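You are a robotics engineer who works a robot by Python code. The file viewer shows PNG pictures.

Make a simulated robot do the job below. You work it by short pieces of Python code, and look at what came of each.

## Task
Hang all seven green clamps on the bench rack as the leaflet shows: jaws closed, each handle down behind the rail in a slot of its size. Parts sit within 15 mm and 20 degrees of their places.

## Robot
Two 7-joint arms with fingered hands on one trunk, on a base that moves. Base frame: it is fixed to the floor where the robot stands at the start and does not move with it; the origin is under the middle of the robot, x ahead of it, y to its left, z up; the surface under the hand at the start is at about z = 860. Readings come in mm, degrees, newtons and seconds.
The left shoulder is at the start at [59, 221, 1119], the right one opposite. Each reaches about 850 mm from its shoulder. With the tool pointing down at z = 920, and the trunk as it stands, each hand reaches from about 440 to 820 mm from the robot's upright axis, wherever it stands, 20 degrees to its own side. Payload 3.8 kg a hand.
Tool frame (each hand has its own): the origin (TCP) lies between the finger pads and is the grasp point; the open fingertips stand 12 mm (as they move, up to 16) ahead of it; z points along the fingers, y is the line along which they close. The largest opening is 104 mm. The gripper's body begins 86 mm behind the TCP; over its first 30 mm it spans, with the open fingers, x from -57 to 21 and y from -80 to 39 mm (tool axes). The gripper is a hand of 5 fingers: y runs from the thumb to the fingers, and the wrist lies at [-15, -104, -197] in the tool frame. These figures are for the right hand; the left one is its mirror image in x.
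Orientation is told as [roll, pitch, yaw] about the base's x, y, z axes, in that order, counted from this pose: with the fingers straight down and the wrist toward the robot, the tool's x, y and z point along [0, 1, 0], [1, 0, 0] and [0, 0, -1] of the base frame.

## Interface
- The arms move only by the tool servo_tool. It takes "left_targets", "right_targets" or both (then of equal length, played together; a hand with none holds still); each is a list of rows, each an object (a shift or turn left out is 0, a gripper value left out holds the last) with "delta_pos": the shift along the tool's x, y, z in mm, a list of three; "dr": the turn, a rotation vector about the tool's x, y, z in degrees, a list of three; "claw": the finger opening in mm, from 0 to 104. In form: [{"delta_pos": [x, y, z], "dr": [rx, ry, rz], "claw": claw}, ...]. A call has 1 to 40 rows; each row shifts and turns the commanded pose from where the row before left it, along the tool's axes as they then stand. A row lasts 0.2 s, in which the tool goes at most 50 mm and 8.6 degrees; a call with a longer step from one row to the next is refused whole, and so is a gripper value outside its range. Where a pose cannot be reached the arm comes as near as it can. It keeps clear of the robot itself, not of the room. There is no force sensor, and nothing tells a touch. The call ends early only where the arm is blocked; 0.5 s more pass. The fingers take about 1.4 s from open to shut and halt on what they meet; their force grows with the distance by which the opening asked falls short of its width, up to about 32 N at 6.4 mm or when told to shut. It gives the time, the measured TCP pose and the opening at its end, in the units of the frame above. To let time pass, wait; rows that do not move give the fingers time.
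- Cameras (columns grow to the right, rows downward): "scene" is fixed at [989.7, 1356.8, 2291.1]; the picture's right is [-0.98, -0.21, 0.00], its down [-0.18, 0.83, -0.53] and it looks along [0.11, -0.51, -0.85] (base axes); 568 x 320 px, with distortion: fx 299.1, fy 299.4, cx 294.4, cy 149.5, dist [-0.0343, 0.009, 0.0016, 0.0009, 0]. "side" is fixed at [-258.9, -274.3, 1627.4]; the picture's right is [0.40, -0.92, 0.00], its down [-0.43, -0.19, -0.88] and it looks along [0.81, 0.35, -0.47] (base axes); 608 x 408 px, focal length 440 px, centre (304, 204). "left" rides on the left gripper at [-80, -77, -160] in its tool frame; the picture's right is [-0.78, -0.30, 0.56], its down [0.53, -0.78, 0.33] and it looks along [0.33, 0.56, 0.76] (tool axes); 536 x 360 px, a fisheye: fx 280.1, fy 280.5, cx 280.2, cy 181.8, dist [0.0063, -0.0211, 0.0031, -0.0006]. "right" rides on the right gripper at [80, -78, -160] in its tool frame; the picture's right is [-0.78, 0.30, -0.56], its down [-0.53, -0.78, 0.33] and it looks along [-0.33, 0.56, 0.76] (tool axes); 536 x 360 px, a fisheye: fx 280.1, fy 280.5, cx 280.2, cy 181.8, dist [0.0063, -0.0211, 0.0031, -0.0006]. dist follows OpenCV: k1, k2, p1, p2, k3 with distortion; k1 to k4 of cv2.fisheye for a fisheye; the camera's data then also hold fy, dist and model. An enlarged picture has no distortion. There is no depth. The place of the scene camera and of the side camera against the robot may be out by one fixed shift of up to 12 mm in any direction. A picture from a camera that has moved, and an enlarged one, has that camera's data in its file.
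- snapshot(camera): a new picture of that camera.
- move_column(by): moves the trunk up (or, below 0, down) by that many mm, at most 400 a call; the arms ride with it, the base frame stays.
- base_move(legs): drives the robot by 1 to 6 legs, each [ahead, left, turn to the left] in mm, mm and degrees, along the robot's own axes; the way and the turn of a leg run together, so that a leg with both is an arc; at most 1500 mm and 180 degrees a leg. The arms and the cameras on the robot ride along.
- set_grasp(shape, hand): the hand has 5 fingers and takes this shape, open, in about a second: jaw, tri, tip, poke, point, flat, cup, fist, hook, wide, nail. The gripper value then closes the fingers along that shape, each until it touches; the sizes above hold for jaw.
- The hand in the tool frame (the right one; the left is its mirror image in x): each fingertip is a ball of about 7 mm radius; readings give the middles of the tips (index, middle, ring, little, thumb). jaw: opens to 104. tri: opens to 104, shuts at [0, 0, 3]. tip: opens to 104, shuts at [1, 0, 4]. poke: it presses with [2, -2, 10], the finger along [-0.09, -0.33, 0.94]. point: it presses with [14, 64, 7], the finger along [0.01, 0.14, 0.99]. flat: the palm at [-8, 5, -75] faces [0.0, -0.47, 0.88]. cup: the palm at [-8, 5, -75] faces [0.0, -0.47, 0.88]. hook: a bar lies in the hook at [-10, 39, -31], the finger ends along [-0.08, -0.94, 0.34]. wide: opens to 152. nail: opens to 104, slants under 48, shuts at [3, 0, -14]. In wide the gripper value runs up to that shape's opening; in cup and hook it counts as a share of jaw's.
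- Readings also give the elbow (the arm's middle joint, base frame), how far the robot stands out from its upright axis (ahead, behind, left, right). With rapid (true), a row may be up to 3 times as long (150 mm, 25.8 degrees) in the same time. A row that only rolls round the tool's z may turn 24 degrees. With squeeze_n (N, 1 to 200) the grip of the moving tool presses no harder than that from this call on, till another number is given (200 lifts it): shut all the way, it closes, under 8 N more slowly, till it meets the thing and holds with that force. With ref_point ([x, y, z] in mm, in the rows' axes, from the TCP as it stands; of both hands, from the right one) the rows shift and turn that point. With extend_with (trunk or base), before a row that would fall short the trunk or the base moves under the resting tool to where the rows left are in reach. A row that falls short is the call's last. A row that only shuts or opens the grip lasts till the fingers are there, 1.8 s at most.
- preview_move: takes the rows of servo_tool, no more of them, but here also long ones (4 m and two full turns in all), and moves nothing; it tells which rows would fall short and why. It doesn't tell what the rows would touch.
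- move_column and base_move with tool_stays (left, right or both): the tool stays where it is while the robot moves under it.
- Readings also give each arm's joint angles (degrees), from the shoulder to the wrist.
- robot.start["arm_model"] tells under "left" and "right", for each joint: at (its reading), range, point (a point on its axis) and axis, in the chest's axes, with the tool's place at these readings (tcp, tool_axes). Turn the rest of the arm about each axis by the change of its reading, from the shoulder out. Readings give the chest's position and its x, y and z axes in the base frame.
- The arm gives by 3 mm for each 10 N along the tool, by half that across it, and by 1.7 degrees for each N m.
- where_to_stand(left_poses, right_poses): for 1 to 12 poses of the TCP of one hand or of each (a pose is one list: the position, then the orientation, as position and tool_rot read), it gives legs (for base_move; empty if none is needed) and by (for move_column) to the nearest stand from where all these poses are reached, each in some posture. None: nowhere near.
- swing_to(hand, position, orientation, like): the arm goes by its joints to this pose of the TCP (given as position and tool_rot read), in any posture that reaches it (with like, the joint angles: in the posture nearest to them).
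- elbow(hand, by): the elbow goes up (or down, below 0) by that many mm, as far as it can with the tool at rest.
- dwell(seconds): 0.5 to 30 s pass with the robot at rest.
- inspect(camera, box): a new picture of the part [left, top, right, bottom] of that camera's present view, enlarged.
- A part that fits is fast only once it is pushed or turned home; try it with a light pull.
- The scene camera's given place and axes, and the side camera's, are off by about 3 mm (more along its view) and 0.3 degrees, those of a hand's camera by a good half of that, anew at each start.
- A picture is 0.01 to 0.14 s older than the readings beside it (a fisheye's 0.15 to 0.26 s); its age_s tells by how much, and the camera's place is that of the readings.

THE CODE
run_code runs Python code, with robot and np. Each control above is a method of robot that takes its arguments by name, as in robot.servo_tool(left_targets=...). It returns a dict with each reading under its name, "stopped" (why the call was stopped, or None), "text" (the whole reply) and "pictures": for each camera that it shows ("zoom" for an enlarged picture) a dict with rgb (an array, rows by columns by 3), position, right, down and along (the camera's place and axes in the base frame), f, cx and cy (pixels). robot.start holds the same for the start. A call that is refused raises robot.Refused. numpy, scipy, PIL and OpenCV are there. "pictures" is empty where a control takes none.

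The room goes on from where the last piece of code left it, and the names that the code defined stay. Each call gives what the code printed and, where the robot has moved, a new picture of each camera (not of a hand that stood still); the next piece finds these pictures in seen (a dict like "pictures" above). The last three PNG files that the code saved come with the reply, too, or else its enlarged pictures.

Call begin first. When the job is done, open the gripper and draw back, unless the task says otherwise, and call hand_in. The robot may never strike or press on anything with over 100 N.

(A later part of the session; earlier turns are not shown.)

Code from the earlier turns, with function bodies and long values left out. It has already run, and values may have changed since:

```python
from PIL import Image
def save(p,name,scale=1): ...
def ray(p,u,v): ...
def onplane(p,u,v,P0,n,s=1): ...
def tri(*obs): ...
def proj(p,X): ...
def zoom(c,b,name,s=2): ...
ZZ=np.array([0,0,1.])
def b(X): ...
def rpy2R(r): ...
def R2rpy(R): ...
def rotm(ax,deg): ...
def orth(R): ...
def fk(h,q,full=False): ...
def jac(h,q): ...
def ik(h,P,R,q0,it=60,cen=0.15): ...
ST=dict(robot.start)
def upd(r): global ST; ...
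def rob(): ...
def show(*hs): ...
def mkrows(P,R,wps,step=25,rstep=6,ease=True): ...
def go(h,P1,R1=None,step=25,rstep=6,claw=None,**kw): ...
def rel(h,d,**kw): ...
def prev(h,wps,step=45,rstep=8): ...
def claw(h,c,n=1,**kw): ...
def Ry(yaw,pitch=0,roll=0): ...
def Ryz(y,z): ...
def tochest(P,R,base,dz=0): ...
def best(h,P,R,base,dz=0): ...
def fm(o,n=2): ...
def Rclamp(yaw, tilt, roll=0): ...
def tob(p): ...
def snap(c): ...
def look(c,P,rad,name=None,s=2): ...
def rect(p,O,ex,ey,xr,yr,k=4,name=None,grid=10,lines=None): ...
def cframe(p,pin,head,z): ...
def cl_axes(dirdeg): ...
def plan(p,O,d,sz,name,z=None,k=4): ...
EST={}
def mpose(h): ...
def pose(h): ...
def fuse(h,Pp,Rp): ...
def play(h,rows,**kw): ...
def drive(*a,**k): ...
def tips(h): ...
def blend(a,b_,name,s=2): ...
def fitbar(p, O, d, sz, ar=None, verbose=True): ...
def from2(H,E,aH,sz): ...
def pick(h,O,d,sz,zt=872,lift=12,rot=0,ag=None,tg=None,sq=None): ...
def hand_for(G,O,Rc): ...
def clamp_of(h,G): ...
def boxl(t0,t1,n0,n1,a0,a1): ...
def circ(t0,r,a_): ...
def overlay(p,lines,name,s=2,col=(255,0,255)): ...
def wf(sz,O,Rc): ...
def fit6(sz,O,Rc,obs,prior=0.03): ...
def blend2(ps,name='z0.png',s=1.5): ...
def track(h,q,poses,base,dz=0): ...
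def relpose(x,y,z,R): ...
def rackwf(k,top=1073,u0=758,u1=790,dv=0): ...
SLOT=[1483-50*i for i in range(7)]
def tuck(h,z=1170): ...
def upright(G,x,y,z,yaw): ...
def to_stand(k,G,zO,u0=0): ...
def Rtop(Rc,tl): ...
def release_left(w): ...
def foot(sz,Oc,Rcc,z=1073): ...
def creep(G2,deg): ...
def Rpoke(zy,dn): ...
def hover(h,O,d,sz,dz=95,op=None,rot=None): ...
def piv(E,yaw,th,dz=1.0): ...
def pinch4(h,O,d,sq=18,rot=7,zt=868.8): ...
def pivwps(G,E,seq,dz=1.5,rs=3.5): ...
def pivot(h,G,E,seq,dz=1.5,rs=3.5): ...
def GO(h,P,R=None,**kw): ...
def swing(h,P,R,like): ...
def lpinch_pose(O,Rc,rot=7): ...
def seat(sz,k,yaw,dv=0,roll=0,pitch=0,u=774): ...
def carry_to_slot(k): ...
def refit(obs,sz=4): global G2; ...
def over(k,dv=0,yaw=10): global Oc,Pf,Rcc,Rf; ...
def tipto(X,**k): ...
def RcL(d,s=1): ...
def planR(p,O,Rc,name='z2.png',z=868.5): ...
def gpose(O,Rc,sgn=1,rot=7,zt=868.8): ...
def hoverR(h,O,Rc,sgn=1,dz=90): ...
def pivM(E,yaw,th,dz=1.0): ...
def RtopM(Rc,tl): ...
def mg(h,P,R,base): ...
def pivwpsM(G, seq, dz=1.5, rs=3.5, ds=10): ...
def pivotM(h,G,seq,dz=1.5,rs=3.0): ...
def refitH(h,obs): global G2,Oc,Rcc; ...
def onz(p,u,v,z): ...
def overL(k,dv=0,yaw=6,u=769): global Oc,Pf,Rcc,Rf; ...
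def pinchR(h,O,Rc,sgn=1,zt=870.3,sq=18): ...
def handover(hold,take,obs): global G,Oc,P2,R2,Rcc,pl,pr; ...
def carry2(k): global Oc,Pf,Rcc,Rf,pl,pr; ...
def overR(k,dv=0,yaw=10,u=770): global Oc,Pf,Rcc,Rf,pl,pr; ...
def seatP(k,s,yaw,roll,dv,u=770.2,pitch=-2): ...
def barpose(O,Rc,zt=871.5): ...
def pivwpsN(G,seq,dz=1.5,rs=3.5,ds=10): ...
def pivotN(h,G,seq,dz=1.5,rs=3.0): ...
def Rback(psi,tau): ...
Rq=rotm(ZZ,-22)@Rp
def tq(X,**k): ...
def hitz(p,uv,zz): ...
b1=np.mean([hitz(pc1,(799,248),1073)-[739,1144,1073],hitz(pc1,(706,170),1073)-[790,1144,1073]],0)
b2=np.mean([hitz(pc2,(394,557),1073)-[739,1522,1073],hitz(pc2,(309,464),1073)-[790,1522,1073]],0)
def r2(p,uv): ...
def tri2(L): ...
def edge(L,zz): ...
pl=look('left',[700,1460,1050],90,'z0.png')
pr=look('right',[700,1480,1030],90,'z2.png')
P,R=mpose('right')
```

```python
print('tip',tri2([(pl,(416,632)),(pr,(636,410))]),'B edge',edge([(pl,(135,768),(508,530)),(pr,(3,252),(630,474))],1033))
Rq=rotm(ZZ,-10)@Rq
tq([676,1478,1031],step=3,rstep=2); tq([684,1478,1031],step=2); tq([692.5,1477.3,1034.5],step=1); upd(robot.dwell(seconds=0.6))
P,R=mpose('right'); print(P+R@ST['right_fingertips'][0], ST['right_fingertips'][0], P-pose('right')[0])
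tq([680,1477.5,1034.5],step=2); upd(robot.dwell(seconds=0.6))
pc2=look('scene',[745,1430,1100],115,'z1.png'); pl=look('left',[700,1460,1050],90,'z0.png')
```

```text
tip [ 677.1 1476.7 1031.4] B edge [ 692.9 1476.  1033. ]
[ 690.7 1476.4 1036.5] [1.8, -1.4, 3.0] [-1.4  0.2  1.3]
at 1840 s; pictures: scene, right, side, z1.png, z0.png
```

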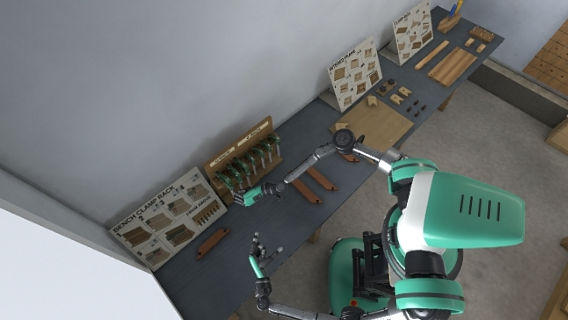

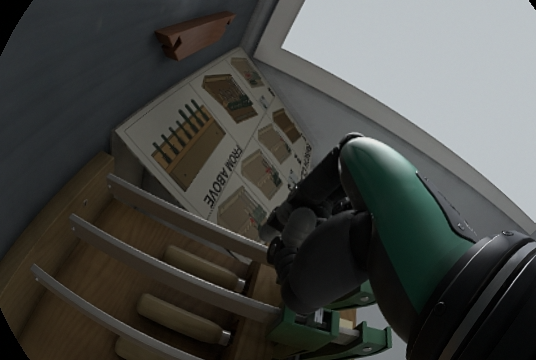

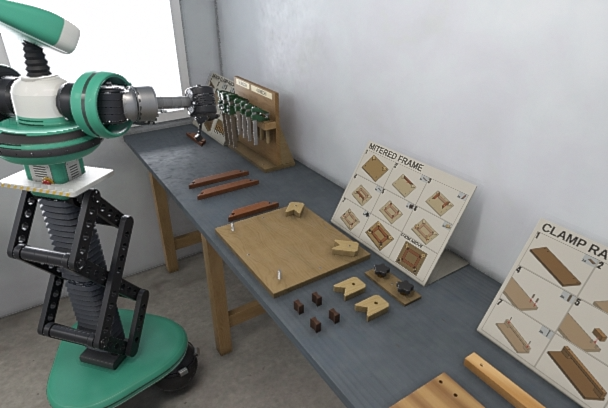

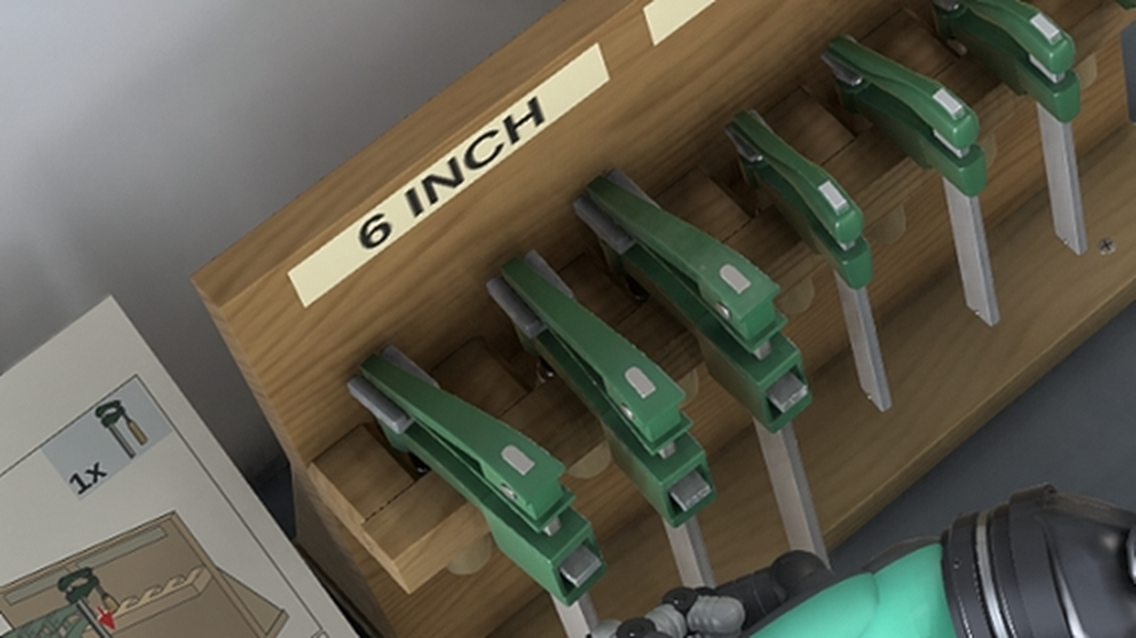

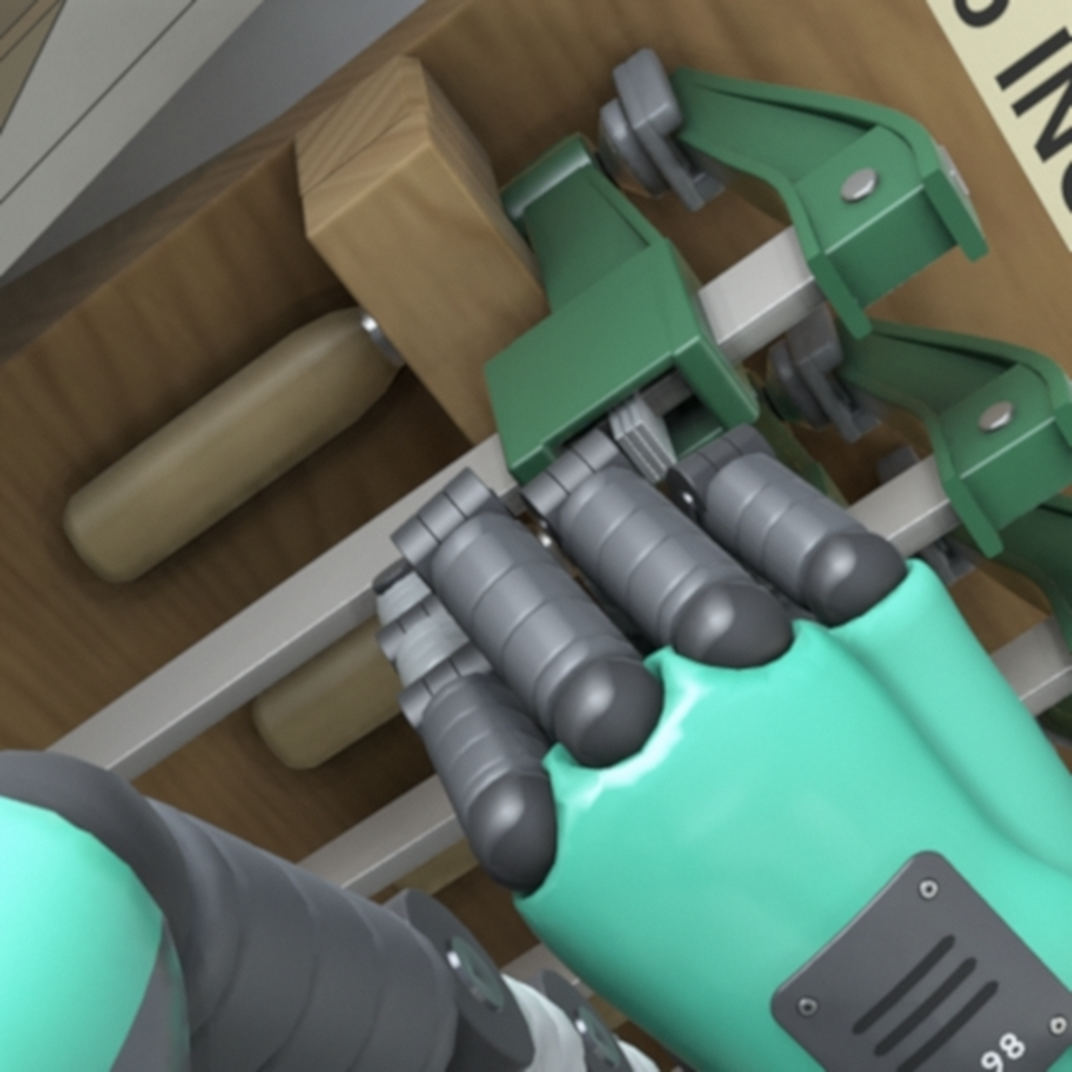

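```python
tq([620,1470,1040],step=10); tq([560,1290,1110],step=20)
upd(robot.set_grasp(shape='jaw',hand='right')); EST.pop('right',None)
upd(robot.set_grasp(shape='jaw',hand='left')); EST.pop('left',None)
upd(robot.dwell(seconds=5)); show(); print(tips('right'),tips('left'))
pc1=look('scene',[745,1240,1100],115); pc2=look('scene',[745,1430,1100],115,'z1.png')
dat=[(0,pc2,(517,460),(371,357),1143,1118,703),(1,pc2,(640,380),(507,262),1143,1118,703),(2,pc2,(735,278),(597,183),1143,1118,703),
(3,pc1,(425,523),(336,440),1137,1107,717.5),(4,pc1,(545,428),(432,360),1137,1107,717.5),(5,pc1,(647,348),(533,284),1137,1107,717.5),(6,pc1,(762,256),(648,193),1137,1107,717.5)]
for k,p_,tp_,jt_,z1_,z2_,un_ in dat:
    f_=(SLOT[k]-1144)/378; bb=b1*(1-f_)+b2*f_
    T_=hitz(p_,tp_,z1_)-bb; J_=hitz(p_,jt_,z2_)-bb
    print('slot',k+1,'off',T_[:2]-[un_,SLOT[k]],'yaw',round(np.degrees(np.arctan2(J_[1]-T_[1],J_[0]-T_[0])),1))
save(pc1,'z2.png',2); pl=look('left',[750,1340,1080],170,'z0.png')
```

```text
t 1852.8 robot [  -1.4 1145.2   40.7] chest [ -17.2 1129.8 1280. ] travel [-348.0, 109.0] out [637.0, 390.0, 350.0, 577.0]
left [ 401.5 1519.7 1074.4] rpy [-95.3   0.   14.8] gap 98.1 q [ 40.  14. -23.  56. 120. -69.   1.] elbow [ -23. 1500. 1074.]
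right [ 559.  1291.3 1112.9] rpy [-75.1  -0.1 108.1] gap 98.8 q [ 115.   80. -134.  131.  163.   36. -155.] elbow [ 395.  823. 1285.]
gap 98.8 idx [6.2, 59.5, 3.1] mid [-10.4, 59.1, 4.1] th [-0.2, -58.8, 1.9] gap 98.1 idx [-6.1, 55.2, 4.2] mid [10.6, 57.0, 3.4] th [-1.3, -58.3, 1.5]
slot 1 off [-0.2 -3. ] yaw 5.4
slot 2 off [-5.1 -1.1] yaw -0.8
slot 3 off [3.2 0.8] yaw 3.1
slot 4 off [-6.3  3.8] yaw -7.4
slot 5 off [-6.   0.4] yaw -0.2
slot 6 off [-5.8  4.1] yaw -0.4
slot 7 off [-5.2 -0.1] yaw -1.7
at 1853 s; pictures: scene, right, side, z1.png, z2.png, z0.png
```

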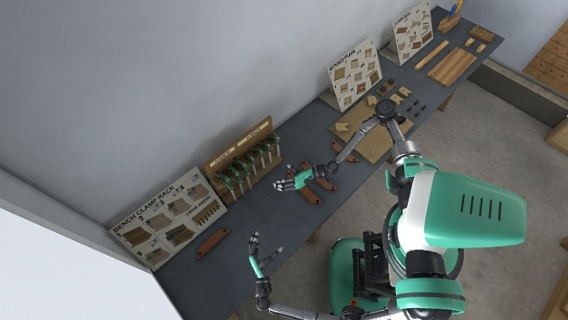

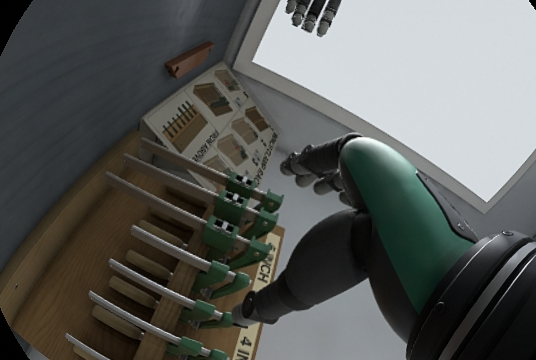

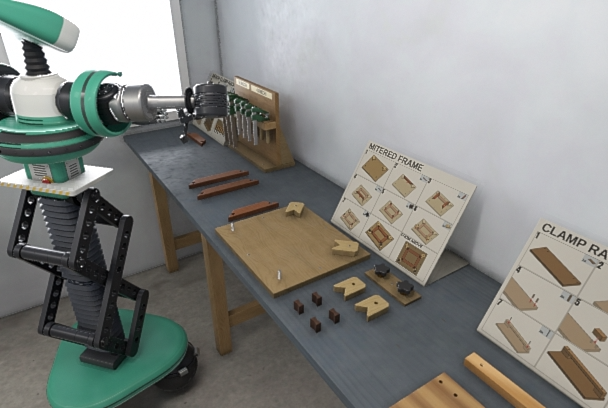

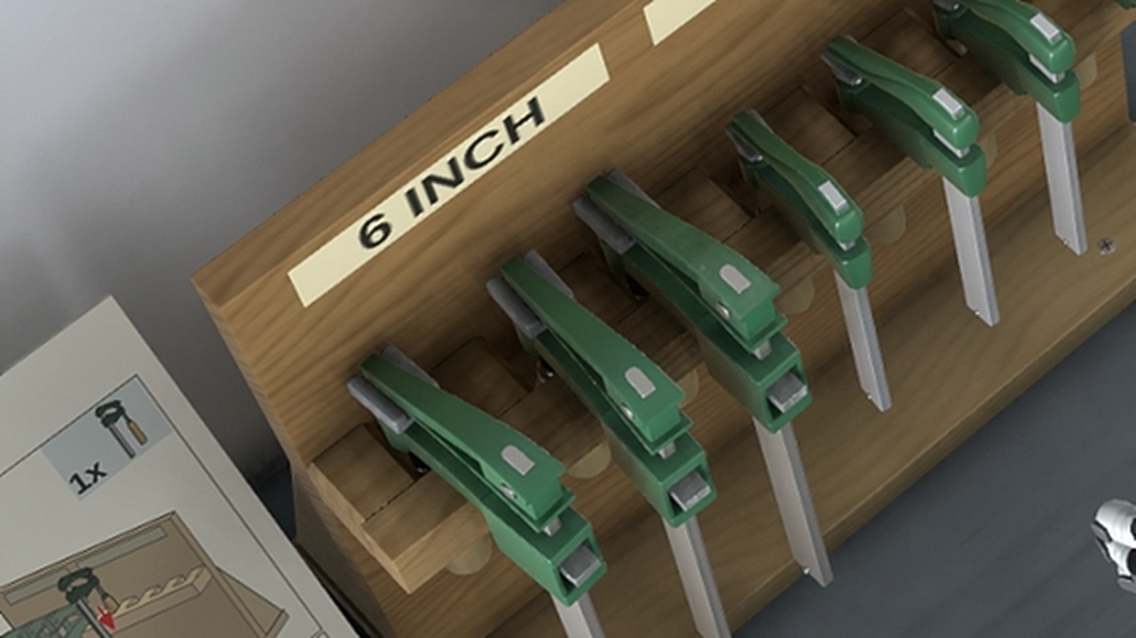

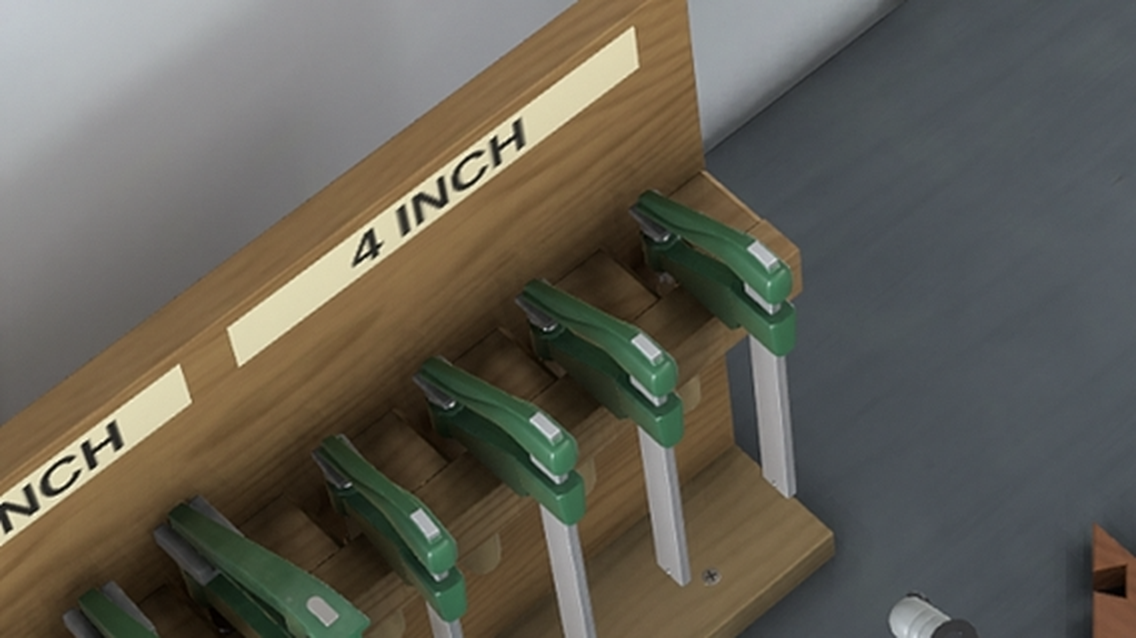

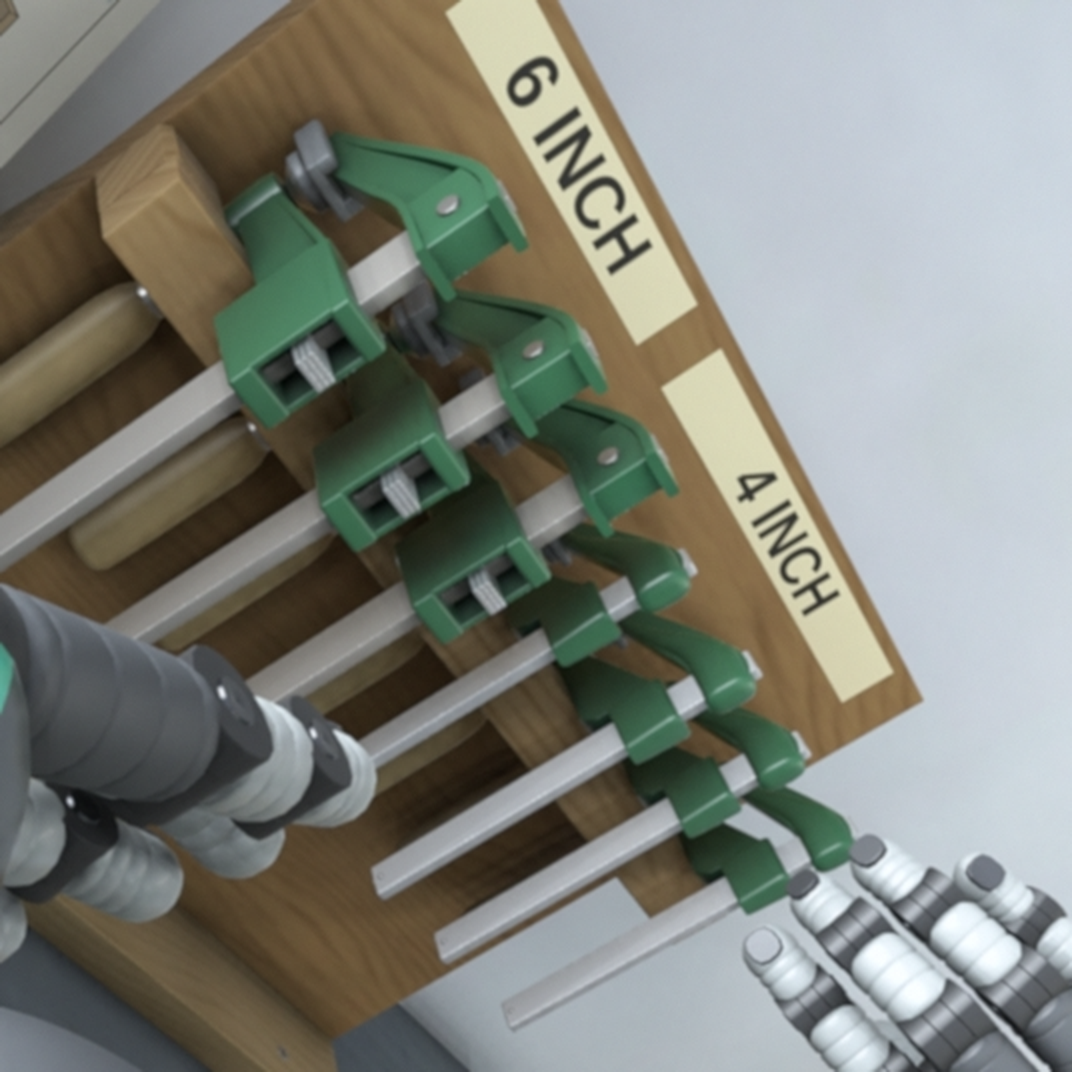

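```python
c0=rob(); r=drive(c0[0]-150,c0[1],c0[2]); print(r.get('stopped')); upd(robot.dwell(seconds=3)); show()
A_=np.asarray(robot.start['pictures']['scene']['rgb']).astype(np.uint8); B_=np.asarray(robot.snapshot(camera='scene')['pictures']['scene']['rgb']).astype(np.uint8)
Image.fromarray(np.vstack([A_,B_])).resize((1136,1280),Image.LANCZOS).save('z0.png')
A_=np.asarray(robot.start['pictures']['side']['rgb']).astype(np.uint8); B_=np.asarray(robot.snapshot(camera='side')['pictures']['side']['rgb']).astype(np.uint8)
Image.fromarray(np.vstack([A_,B_])).resize((912,1224),Image.LANCZOS).save('z1.png')
look('side',[750,1300,1050],190,'z2.png')
```

```text
None
t 1858.0 robot [-156.3 1142.7   41.4] chest [-169.6 1130.1 1280.2] travel [-351.0, 105.0] out [637.0, 383.0, 358.0, 577.0]
left [ 251.  1519.1 1076.5] rpy [-95.3   0.   14.8] gap 98.1 q [ 40.  14. -23.  56. 120. -69.   1.] elbow [-175. 1498. 1073.]
right [ 406.4 1289.5 1112.8] rpy [-75.1  -0.1 108.1] gap 98.8 q [ 115.   80. -134.  131.  163.   36. -155.] elbow [ 247.  823. 1290.]
at 1858 s; pictures: scene, right, left, side, z0.png, z1.png, z2.png
```

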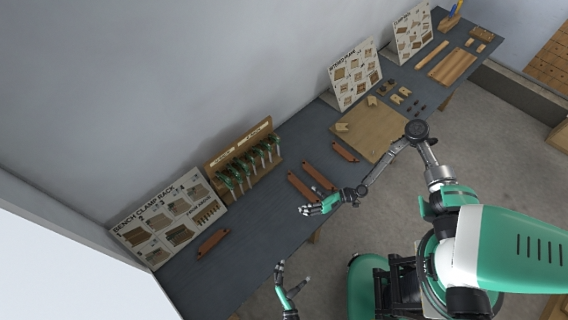

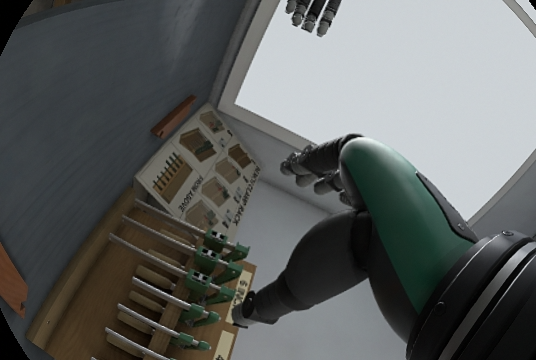

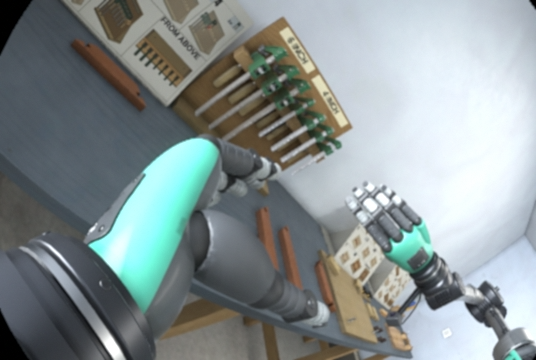

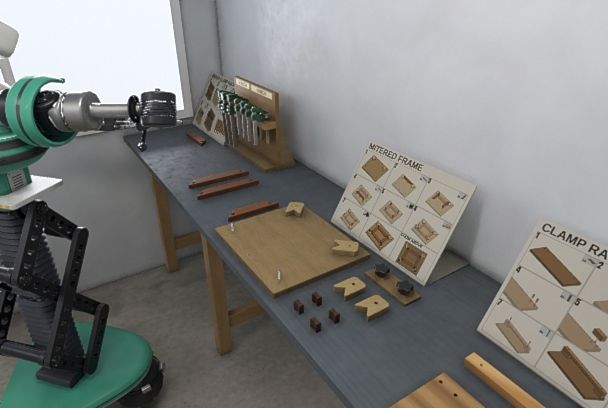

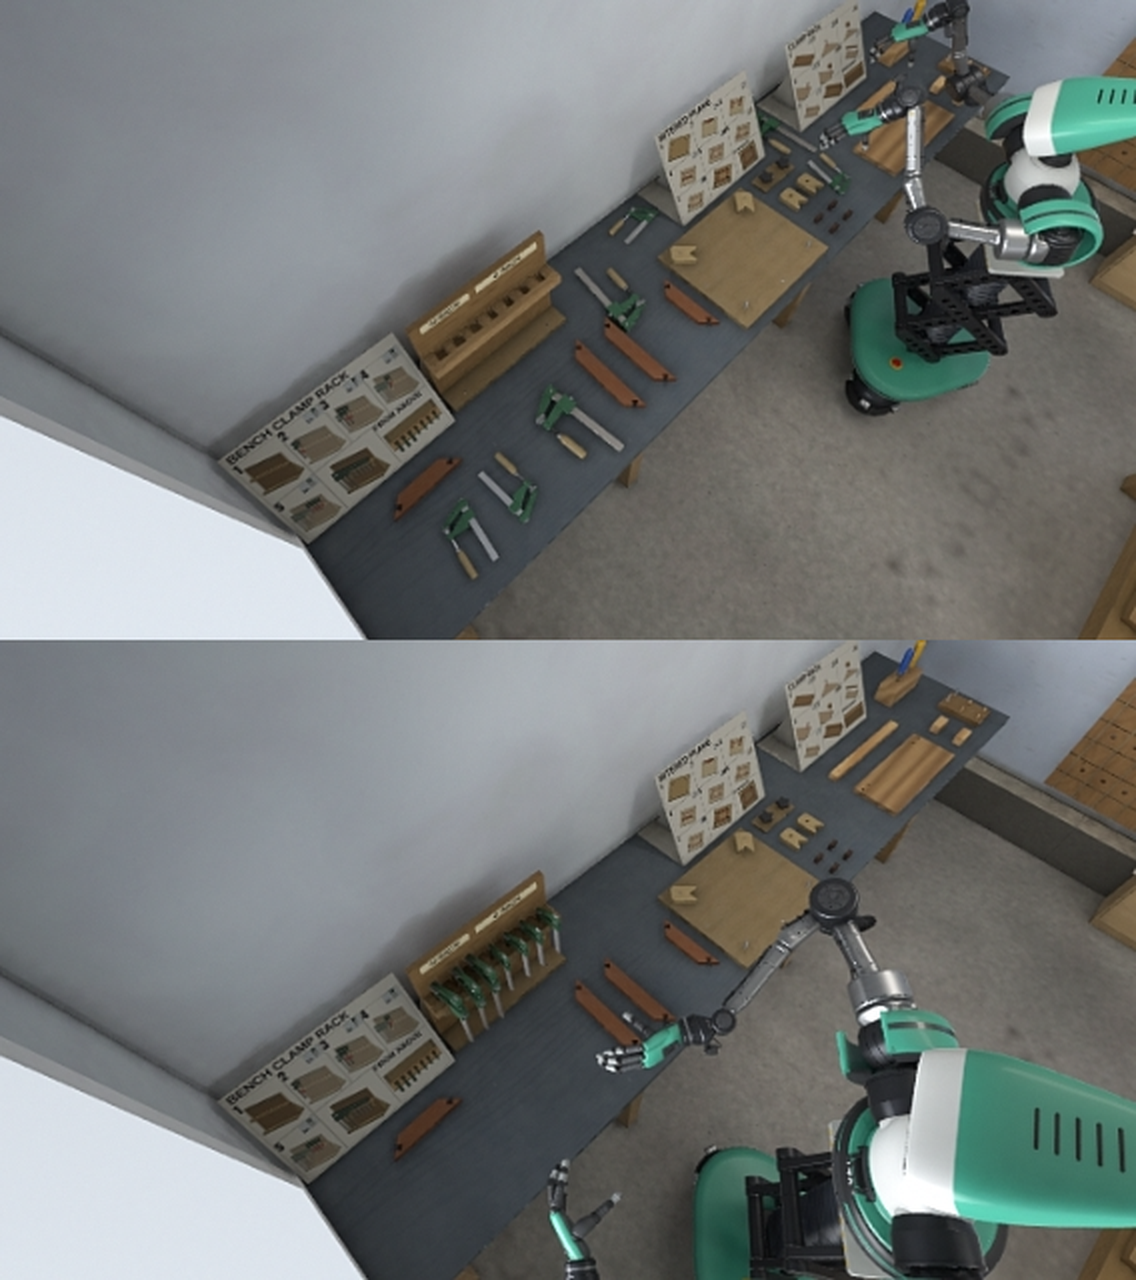

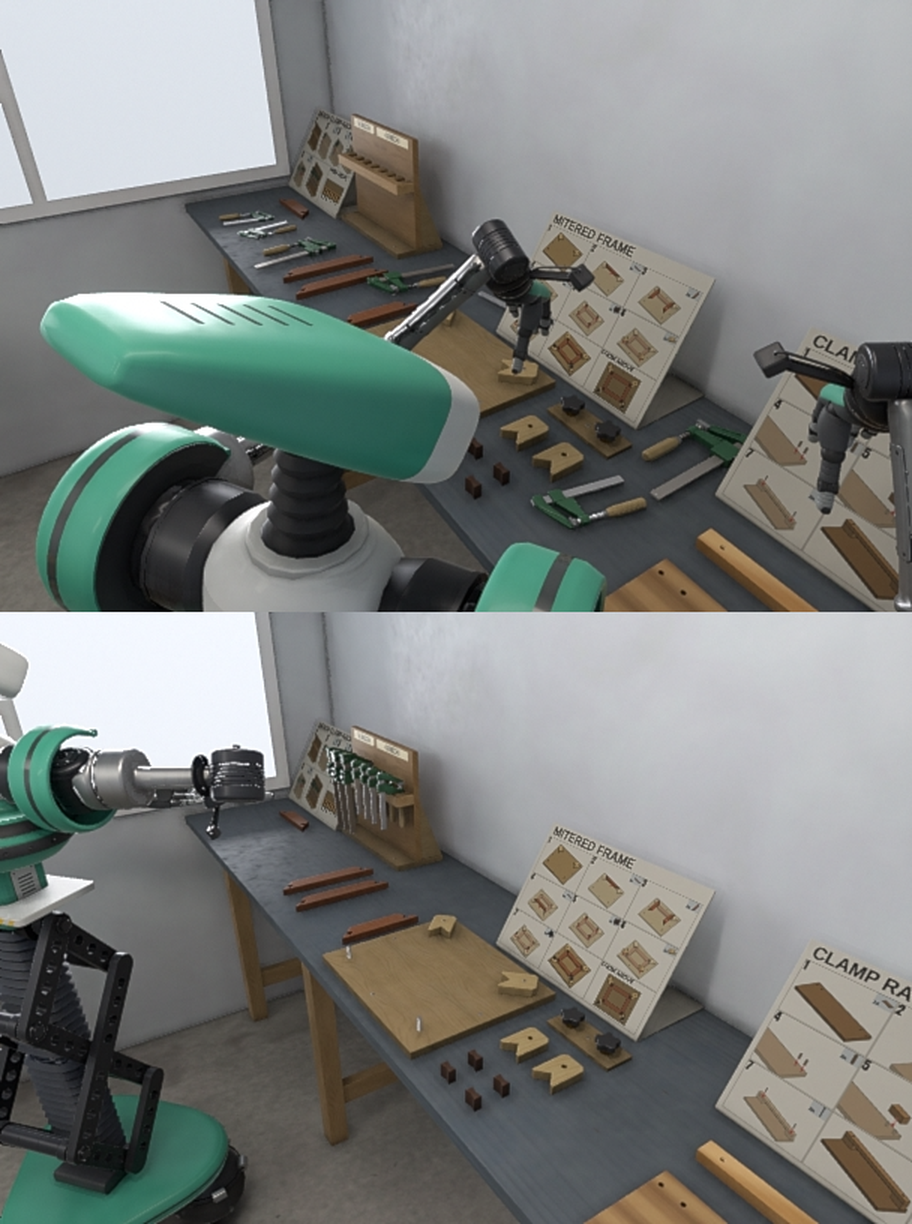

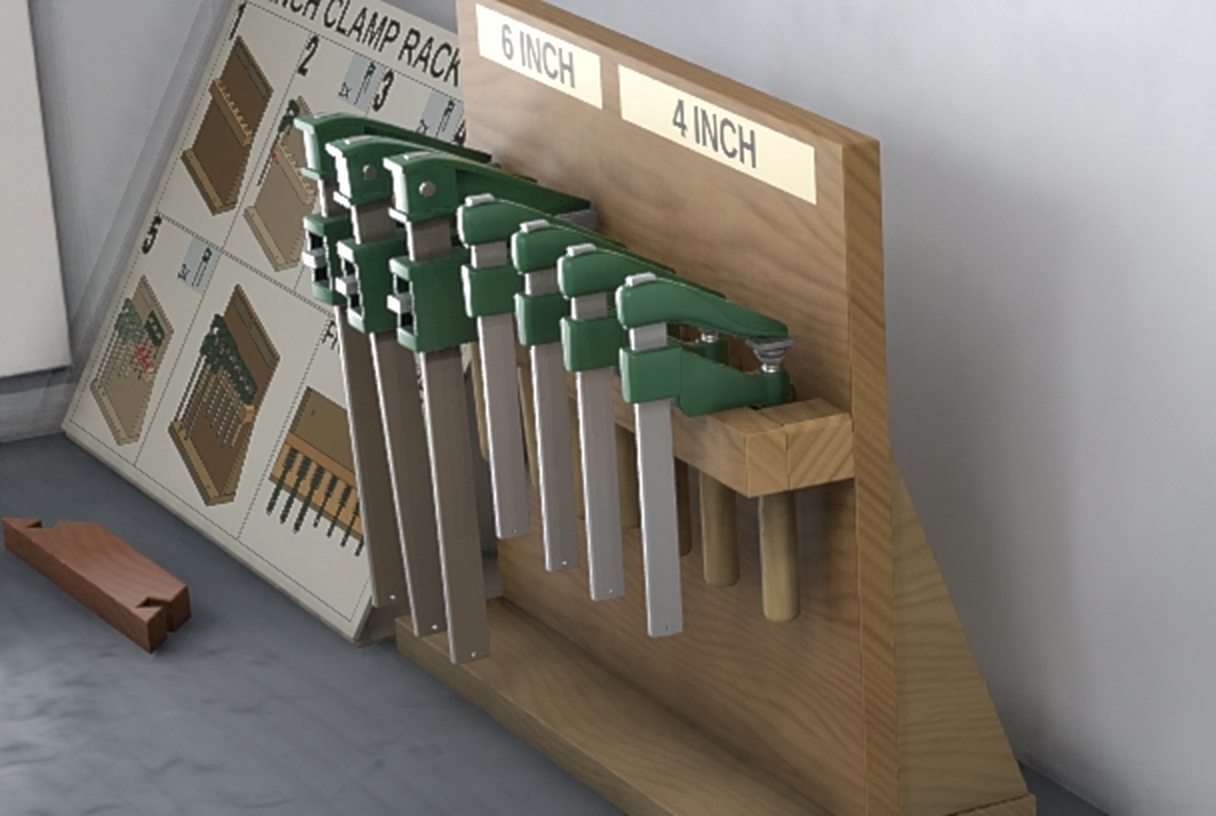

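Request:
hand_in()

```text
Handed in.
```

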